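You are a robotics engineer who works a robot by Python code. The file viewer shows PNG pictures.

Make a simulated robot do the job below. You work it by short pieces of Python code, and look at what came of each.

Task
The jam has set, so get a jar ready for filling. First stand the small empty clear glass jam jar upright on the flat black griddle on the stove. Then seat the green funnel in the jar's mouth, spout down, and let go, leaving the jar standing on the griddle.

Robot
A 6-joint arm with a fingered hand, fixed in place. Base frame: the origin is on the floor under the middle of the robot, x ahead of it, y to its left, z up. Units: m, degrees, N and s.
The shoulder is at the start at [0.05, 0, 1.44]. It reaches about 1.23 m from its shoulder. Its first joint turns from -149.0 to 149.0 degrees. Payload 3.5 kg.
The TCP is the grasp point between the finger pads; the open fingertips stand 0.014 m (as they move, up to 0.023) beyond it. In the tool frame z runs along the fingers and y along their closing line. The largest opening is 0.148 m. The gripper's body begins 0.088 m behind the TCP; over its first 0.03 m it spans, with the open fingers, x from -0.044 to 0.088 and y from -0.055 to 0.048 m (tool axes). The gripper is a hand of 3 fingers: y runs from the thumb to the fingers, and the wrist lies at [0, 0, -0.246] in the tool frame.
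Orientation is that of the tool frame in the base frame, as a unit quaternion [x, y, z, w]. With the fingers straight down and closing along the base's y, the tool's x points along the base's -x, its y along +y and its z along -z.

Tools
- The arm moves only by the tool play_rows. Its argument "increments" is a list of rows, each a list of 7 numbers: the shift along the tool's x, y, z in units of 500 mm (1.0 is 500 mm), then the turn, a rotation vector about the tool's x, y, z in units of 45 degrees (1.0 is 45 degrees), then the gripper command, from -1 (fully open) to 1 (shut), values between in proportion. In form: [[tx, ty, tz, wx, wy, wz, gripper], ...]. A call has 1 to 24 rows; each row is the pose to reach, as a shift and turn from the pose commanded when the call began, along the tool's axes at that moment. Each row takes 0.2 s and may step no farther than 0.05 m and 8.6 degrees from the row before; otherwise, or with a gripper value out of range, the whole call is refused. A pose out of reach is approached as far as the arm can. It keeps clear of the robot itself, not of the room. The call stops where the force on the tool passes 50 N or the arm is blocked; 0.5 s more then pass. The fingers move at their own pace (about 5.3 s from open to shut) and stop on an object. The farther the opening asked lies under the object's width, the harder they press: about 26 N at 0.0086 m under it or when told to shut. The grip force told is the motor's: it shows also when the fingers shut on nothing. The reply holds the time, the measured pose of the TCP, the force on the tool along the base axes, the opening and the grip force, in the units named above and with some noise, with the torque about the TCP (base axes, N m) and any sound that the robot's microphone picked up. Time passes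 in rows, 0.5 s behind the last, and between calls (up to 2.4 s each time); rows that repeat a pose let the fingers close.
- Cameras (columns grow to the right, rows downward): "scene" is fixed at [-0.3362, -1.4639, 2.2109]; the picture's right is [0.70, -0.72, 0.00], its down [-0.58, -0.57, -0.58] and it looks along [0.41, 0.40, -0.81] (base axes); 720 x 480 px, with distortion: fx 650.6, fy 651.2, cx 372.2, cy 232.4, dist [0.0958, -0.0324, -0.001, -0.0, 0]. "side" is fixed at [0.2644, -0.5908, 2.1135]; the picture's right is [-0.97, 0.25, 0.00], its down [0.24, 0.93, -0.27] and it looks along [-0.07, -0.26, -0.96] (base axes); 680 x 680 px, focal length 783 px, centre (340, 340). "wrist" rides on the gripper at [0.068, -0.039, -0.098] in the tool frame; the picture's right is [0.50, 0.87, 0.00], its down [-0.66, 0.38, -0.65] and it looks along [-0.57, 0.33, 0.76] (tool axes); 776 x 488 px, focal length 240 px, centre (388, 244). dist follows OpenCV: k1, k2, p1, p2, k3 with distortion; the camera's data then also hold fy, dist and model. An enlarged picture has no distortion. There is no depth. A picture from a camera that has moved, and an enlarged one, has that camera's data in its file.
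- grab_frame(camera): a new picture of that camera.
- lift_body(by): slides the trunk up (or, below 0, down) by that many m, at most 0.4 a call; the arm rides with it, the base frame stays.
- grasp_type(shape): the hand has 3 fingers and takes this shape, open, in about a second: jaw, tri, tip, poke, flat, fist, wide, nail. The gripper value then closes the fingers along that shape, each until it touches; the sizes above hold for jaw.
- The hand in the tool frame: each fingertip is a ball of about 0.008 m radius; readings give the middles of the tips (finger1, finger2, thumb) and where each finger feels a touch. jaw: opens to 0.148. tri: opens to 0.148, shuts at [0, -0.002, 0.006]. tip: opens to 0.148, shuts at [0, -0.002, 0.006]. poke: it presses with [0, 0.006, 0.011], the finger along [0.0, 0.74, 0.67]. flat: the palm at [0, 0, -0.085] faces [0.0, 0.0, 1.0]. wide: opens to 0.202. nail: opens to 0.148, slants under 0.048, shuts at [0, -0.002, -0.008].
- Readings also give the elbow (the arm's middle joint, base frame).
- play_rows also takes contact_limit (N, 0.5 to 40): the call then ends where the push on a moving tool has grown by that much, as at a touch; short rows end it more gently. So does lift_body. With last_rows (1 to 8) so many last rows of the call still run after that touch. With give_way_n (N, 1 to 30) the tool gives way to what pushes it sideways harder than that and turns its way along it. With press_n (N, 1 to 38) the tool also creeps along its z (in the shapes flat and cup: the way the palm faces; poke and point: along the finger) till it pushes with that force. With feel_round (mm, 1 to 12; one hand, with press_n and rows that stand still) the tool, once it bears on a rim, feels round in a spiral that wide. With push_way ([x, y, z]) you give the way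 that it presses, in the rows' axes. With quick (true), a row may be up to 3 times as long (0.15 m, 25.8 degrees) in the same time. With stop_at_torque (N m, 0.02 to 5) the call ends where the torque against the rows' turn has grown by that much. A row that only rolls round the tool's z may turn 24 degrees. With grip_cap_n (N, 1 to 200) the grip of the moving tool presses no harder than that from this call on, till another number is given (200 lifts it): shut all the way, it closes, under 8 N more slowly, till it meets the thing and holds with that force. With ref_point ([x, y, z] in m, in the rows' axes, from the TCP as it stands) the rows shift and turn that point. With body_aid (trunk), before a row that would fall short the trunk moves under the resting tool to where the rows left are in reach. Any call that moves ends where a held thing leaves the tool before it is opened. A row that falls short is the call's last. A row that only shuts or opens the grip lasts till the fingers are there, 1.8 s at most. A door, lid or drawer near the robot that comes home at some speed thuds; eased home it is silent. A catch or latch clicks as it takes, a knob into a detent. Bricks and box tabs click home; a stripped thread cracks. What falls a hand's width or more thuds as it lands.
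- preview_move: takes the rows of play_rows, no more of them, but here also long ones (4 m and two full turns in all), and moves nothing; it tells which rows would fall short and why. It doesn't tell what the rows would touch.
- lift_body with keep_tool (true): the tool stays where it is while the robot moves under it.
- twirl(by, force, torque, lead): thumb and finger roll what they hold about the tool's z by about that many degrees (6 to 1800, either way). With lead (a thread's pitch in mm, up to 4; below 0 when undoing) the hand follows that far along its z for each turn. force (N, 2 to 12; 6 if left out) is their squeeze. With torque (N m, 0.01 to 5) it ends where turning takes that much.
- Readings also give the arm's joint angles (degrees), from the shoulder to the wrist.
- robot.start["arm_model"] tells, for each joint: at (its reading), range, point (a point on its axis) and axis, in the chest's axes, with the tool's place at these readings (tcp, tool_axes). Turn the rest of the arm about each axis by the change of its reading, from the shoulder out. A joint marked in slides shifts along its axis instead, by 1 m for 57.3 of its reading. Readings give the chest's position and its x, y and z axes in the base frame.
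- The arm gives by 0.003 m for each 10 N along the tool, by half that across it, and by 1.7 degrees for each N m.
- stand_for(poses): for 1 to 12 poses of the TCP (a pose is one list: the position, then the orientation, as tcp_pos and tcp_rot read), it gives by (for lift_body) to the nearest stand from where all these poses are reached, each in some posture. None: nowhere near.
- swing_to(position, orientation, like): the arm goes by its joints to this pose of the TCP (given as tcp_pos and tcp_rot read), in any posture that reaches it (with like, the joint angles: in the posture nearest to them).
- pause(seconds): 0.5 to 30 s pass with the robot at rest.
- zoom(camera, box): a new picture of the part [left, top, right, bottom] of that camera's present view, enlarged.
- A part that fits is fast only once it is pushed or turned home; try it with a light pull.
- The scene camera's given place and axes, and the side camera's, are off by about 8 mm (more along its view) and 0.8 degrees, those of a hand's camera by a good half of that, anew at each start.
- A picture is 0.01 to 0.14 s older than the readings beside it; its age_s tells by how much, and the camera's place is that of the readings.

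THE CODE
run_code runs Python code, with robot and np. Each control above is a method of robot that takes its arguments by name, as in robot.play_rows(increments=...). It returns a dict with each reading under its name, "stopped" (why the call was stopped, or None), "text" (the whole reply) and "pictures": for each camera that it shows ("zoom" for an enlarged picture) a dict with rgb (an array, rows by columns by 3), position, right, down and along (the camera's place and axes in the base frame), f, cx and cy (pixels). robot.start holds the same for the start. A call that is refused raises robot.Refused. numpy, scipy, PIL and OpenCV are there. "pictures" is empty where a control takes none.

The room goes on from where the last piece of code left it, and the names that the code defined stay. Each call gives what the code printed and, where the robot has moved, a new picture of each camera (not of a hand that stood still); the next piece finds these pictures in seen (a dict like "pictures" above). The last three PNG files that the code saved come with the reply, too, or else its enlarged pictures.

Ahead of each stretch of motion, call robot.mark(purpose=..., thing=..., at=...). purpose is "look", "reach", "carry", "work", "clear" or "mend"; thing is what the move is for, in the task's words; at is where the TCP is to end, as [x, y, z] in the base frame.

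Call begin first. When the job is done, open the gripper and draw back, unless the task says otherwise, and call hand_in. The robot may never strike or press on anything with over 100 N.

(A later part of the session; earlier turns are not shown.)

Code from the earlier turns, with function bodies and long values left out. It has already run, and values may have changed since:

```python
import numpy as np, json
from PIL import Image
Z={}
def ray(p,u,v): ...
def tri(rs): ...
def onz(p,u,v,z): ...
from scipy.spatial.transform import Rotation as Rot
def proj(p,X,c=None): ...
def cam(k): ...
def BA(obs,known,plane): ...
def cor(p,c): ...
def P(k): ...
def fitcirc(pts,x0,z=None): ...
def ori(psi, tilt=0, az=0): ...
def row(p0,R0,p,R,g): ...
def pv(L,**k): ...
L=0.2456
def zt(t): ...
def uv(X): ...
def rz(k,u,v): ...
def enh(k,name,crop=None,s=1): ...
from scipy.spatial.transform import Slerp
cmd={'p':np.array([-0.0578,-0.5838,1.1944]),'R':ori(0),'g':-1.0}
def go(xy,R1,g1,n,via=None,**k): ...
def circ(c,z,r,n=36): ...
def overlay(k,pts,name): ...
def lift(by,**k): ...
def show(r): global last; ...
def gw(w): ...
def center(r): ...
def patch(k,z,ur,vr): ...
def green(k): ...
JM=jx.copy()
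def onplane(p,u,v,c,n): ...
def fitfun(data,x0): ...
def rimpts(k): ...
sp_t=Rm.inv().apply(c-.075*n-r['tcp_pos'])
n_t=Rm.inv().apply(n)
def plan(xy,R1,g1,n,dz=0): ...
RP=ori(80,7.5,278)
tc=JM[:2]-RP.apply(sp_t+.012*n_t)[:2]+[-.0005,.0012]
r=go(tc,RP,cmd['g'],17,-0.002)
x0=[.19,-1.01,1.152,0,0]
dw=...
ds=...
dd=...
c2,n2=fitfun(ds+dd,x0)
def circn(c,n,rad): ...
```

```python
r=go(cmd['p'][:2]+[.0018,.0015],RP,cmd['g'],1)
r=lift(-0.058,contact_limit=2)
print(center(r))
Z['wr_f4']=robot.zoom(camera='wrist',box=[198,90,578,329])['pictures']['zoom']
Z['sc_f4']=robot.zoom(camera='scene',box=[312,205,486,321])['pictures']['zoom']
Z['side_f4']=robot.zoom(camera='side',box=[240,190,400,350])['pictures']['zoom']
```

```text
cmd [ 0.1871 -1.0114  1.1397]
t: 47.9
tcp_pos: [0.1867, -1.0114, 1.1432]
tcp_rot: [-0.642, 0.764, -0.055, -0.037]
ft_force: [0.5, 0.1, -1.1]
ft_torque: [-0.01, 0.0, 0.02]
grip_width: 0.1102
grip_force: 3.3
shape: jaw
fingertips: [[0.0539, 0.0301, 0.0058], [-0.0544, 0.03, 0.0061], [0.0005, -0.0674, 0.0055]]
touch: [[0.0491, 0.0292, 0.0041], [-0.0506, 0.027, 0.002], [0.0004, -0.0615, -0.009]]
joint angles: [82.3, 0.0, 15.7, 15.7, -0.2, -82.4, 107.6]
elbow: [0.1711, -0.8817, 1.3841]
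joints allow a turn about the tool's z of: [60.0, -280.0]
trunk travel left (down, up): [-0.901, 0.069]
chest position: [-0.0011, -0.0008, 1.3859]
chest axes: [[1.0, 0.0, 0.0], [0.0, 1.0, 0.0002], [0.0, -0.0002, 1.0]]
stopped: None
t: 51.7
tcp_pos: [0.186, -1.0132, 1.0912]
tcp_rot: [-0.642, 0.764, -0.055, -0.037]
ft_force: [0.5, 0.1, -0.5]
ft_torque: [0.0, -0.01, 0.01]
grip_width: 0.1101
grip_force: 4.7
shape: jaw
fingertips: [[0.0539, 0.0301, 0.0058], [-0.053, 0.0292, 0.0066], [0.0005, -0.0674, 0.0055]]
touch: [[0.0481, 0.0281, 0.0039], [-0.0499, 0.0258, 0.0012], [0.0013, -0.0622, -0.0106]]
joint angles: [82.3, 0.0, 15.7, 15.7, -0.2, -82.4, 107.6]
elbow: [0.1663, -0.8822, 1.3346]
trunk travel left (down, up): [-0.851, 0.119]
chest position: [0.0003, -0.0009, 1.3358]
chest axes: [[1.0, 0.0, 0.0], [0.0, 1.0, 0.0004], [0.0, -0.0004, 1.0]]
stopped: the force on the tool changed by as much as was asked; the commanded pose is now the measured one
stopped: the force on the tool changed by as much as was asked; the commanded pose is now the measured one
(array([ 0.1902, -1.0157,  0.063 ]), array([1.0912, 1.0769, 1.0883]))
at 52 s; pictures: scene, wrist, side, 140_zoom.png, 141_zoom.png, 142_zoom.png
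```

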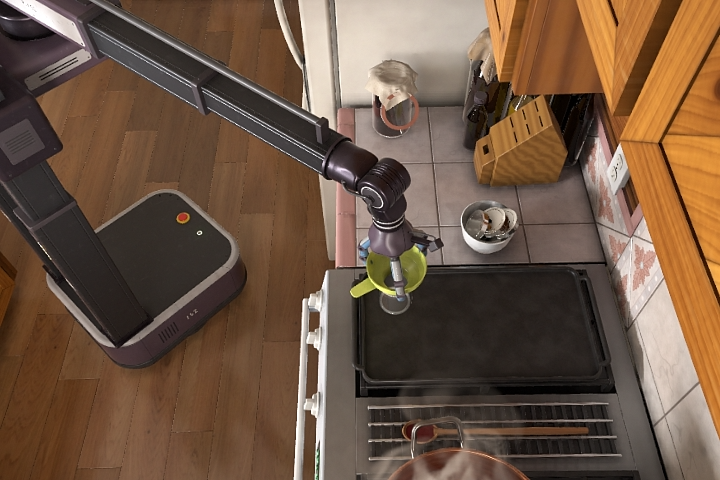

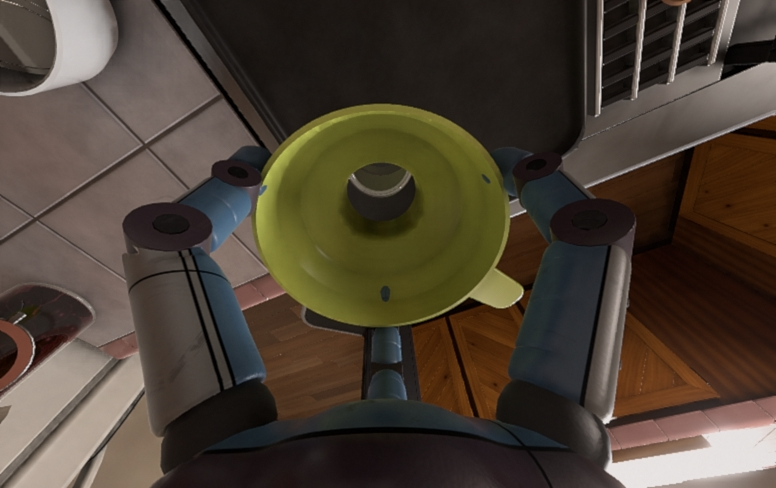

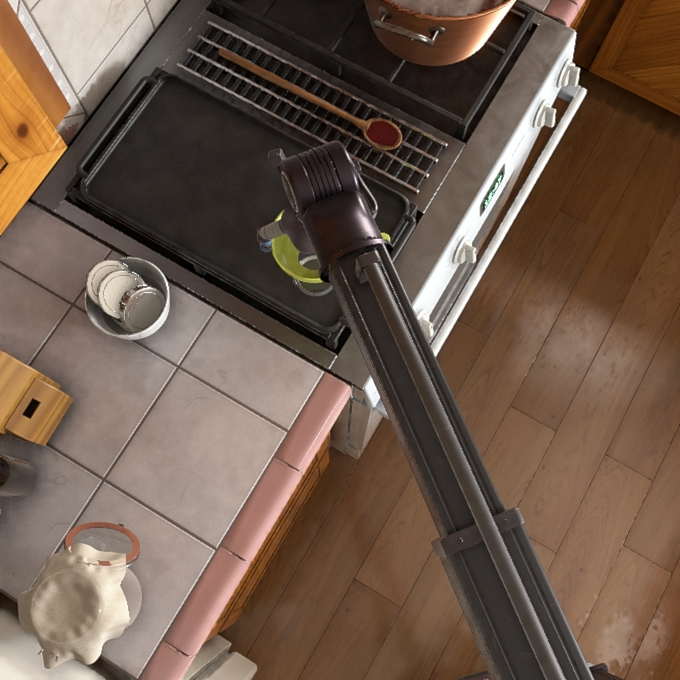

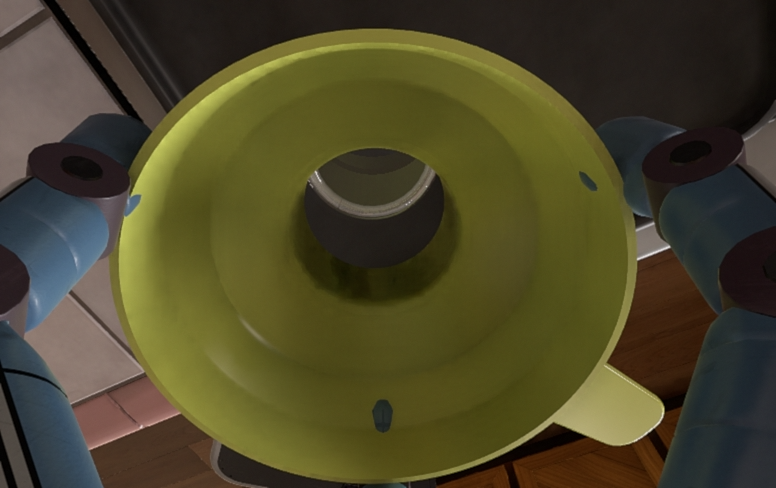

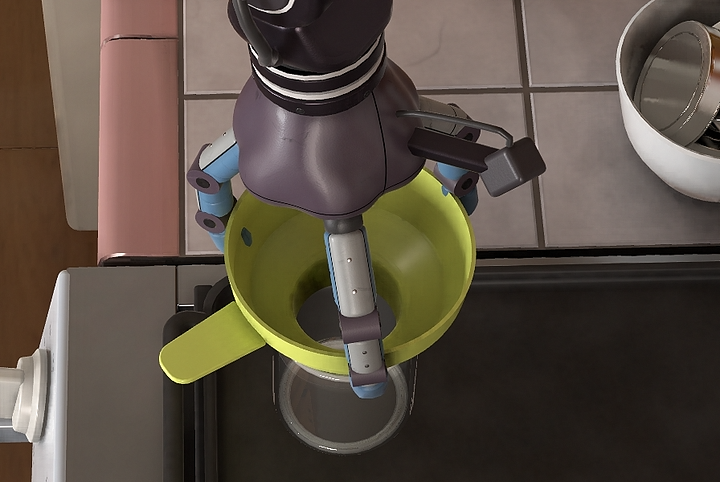

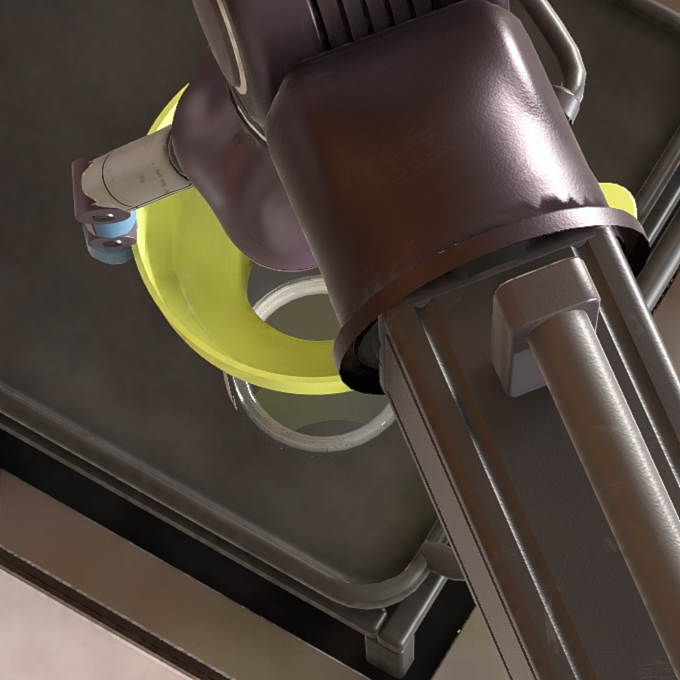

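```python
robot.mark(purpose='clear',thing='green funnel',at=[.146,-.71,1.16])
r=show(robot.play_rows(increments=[[0,0,0,0,0,0,-1]]));cmd['g']=-1
assert r['grip_width']>.138 and not r.get('touch')
r=lift(0.07)
cmd['p']=np.array(r['tcp_pos'])
Z['wr_end']=robot.zoom(camera='wrist',box=[228,60,548,261])['pictures']['zoom']
r=go([.146,-.71],RP,-1,11)
Z['sc_end']=robot.zoom(camera='scene',box=[325,232,460,322])['pictures']['zoom']
Z['side_end']=robot.zoom(camera='side',box=[255,180,400,325])['pictures']['zoom']
```

```text
t: 53.3
tcp_pos: [0.1849, -1.0122, 1.0914]
tcp_rot: [-0.642, 0.764, -0.055, -0.037]
ft_force: [0.3, -0.2, 0.6]
mean force: [-0.14, 0.32, -0.19]
ft_torque: [0.02, -0.04, 0.0]
grip_width: 0.1474
grip_force: 0.0
shape: jaw
fingertips: [[0.0713, 0.0409, 0.0058], [-0.0723, 0.0406, 0.0055], [-0.0001, -0.0817, 0.0057]]
joint angles: [82.3, 0.0, 15.7, 15.7, -0.2, -82.4, 107.6]
elbow: [0.1663, -0.8822, 1.3346]
joints allow a turn about the tool's z of: [60.0, -280.0]
trunk travel left (down, up): [-0.851, 0.119]
chest position: [0.0002, -0.0007, 1.3363]
chest axes: [[1.0, 0.0, 0.0001], [0.0, 1.0, 0.0001], [-0.0001, -0.0001, 1.0]]
stopped: None
t: 54.7
tcp_pos: [0.1869, -1.0129, 1.162]
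tcp_rot: [-0.642, 0.764, -0.055, -0.037]
ft_force: [0.4, -0.4, -0.7]
ft_torque: [0.01, -0.01, -0.02]
grip_width: 0.1474
grip_force: 0.1
shape: jaw
fingertips: [[0.0713, 0.0409, 0.0058], [-0.0723, 0.0406, 0.0055], [-0.0001, -0.0817, 0.0057]]
joint angles: [82.3, 0.0, 15.7, 15.7, -0.2, -82.4, 107.6]
elbow: [0.1703, -0.8815, 1.4079]
trunk travel left (down, up): [-0.921, 0.049]
chest position: [0.0005, -0.0003, 1.4053]
chest axes: [[1.0, 0.0, 0.0001], [0.0, 1.0, 0.0002], [-0.0001, -0.0002, 1.0]]
stopped: None
cmd [ 0.146 -0.71   1.162]
t: 57.4
tcp_pos: [0.1451, -0.7077, 1.162]
tcp_rot: [-0.642, 0.763, -0.054, -0.038]
ft_force: [0.2, 0.2, -0.2]
ft_torque: [-0.02, 0.0, 0.02]
grip_width: 0.1474
grip_force: 0.0
shape: jaw
fingertips: [[0.0713, 0.0409, 0.0058], [-0.0723, 0.0406, 0.0055], [-0.0001, -0.0817, 0.0057]]
joint angles: [82.3, 0.0, 6.9, 6.9, -0.2, -82.3, 107.6]
elbow: [0.1269, -0.576, 1.4053]
joints allow a turn about the tool's z of: [60.0, -280.0]
trunk travel left (down, up): [-0.921, 0.049]
chest position: [0.0005, 0.0, 1.4055]
chest axes: [[1.0, 0.0, 0.0001], [0.0, 1.0, 0.0], [-0.0001, 0.0, 1.0]]
stopped: None
at 57 s; pictures: scene, wrist, side, 146_zoom.png, 149_zoom.png, 150_zoom.png
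```

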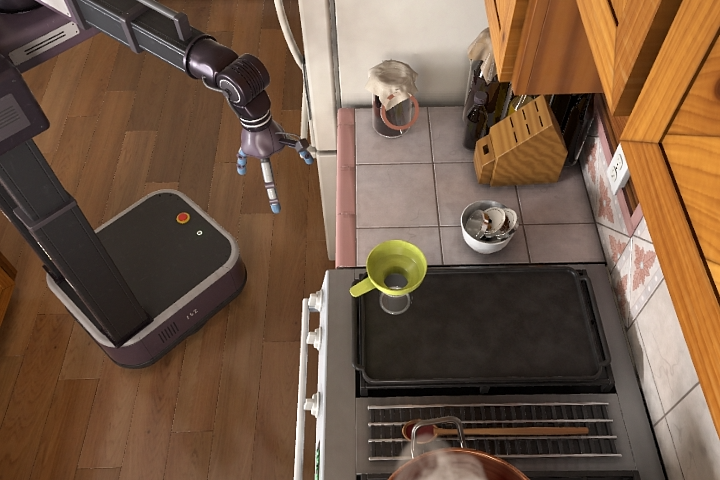

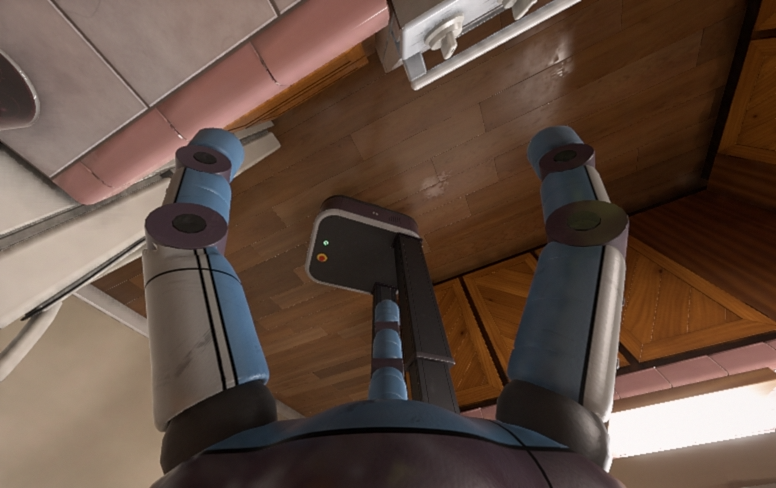

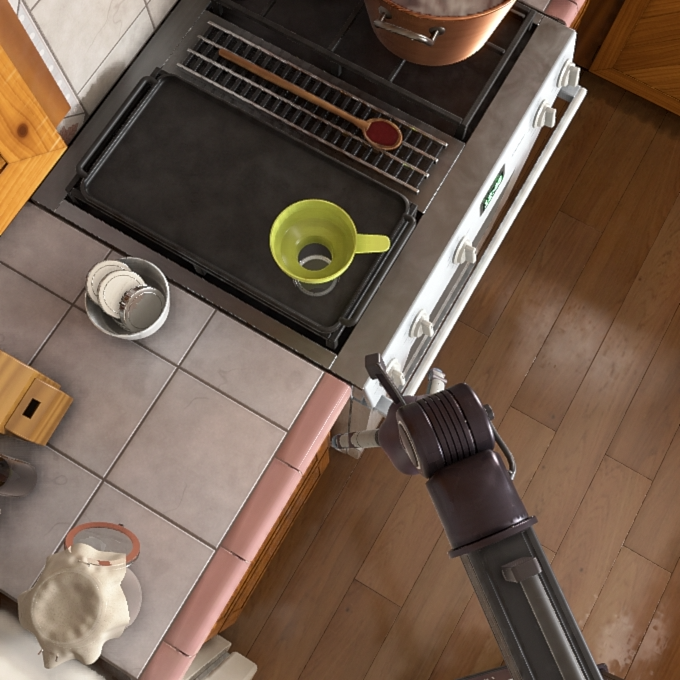

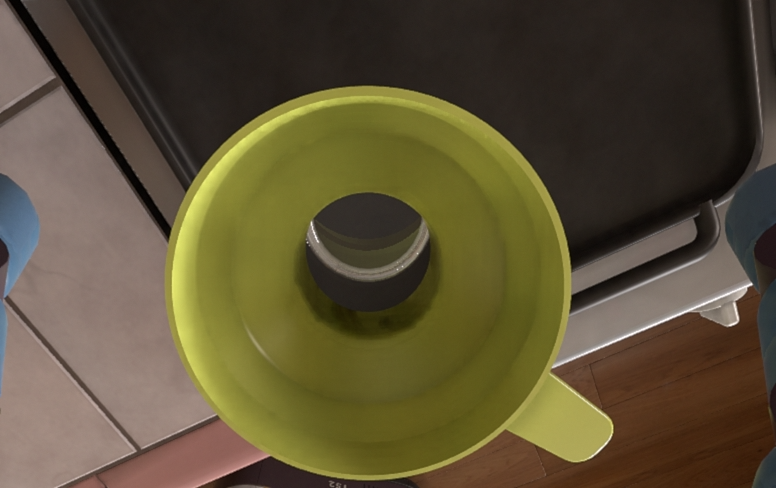

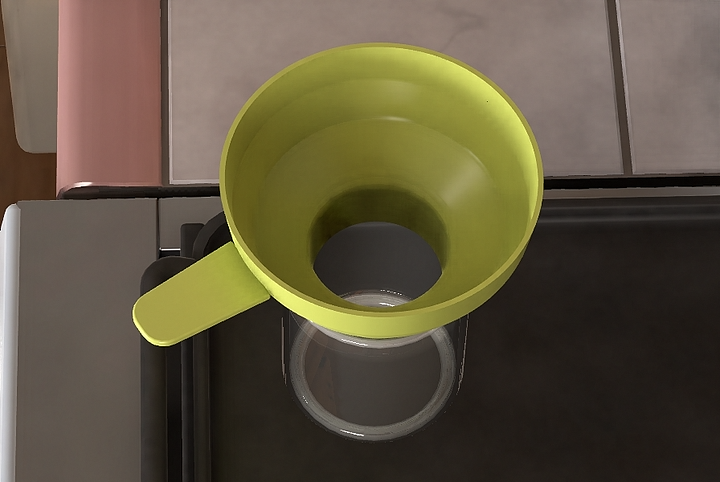

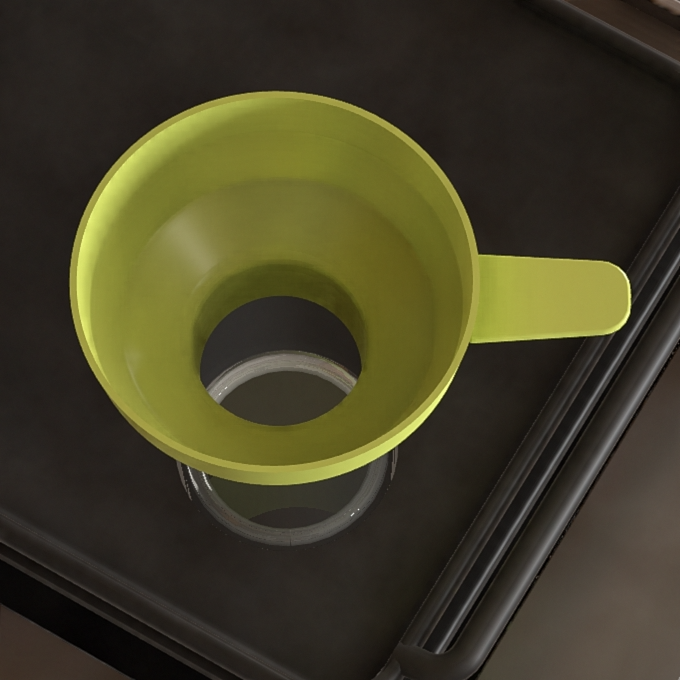

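```python
ds=[(P('sc_end'),[(380,43),(220,180),(543,180),(380,317),(262,85),(500,88),(272,282)],0,.0607,1),(P('sc_end'),[(377,221),(313,262),(441,266)],.075,.0255,1)]
dd=[(P('side_end'),[(280,91),(70,282),(480,282),(275,472),(130,147),(422,147)],0,.0607,1),(P('side_end'),[(281,295),(200,370),(362,370)],.075,.0255,1)]
fitfun(ds+dd,[.19,-1.01,1.1,0,0])
print('jar base',fitcirc({'sc_end':[(370,442),(310,420),(432,420),(287,375),(459,375)],'side_end':[(290,548),(215,520),(360,520)]},[.19,-1.01,.95,.035],.953),'mouth',JM)
a=np.hstack([Z['sc0']['rgb'][:,280:],seen['scene']['rgb'][:,280:]]);Image.fromarray(a).save('a.png')
```

```text
rim [ 0.1889 -1.0114  1.1026] tilt [-0.192   0.1627] spout [ 0.1892 -1.0116  1.0276] res tail [-0.0003  0.0002  0.     -0.0001  0.0002]
jar base (array([ 0.1893, -1.0115,  0.953 ,  0.0343]), np.float64(0.0013762966411041758)) mouth [ 0.1912 -1.0122  1.0524  0.0344]
at 57 s; pictures: a.png
```

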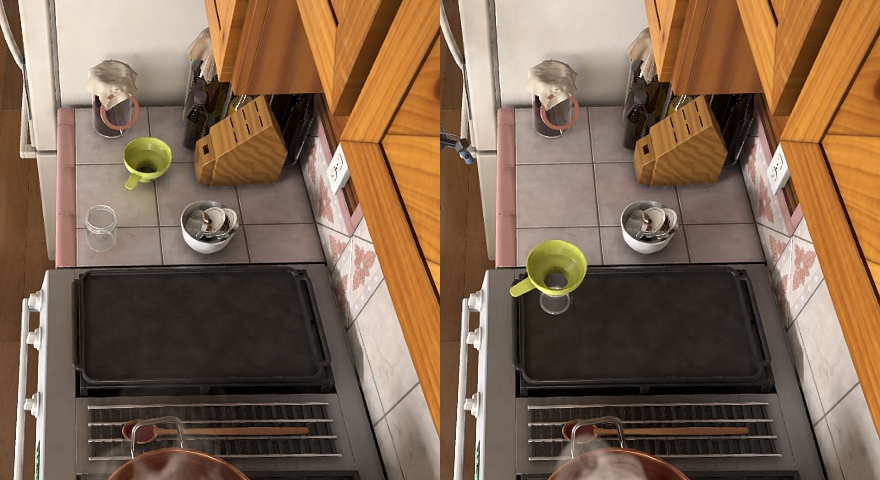

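Request:
hand_in()

```text
Handed in.
```

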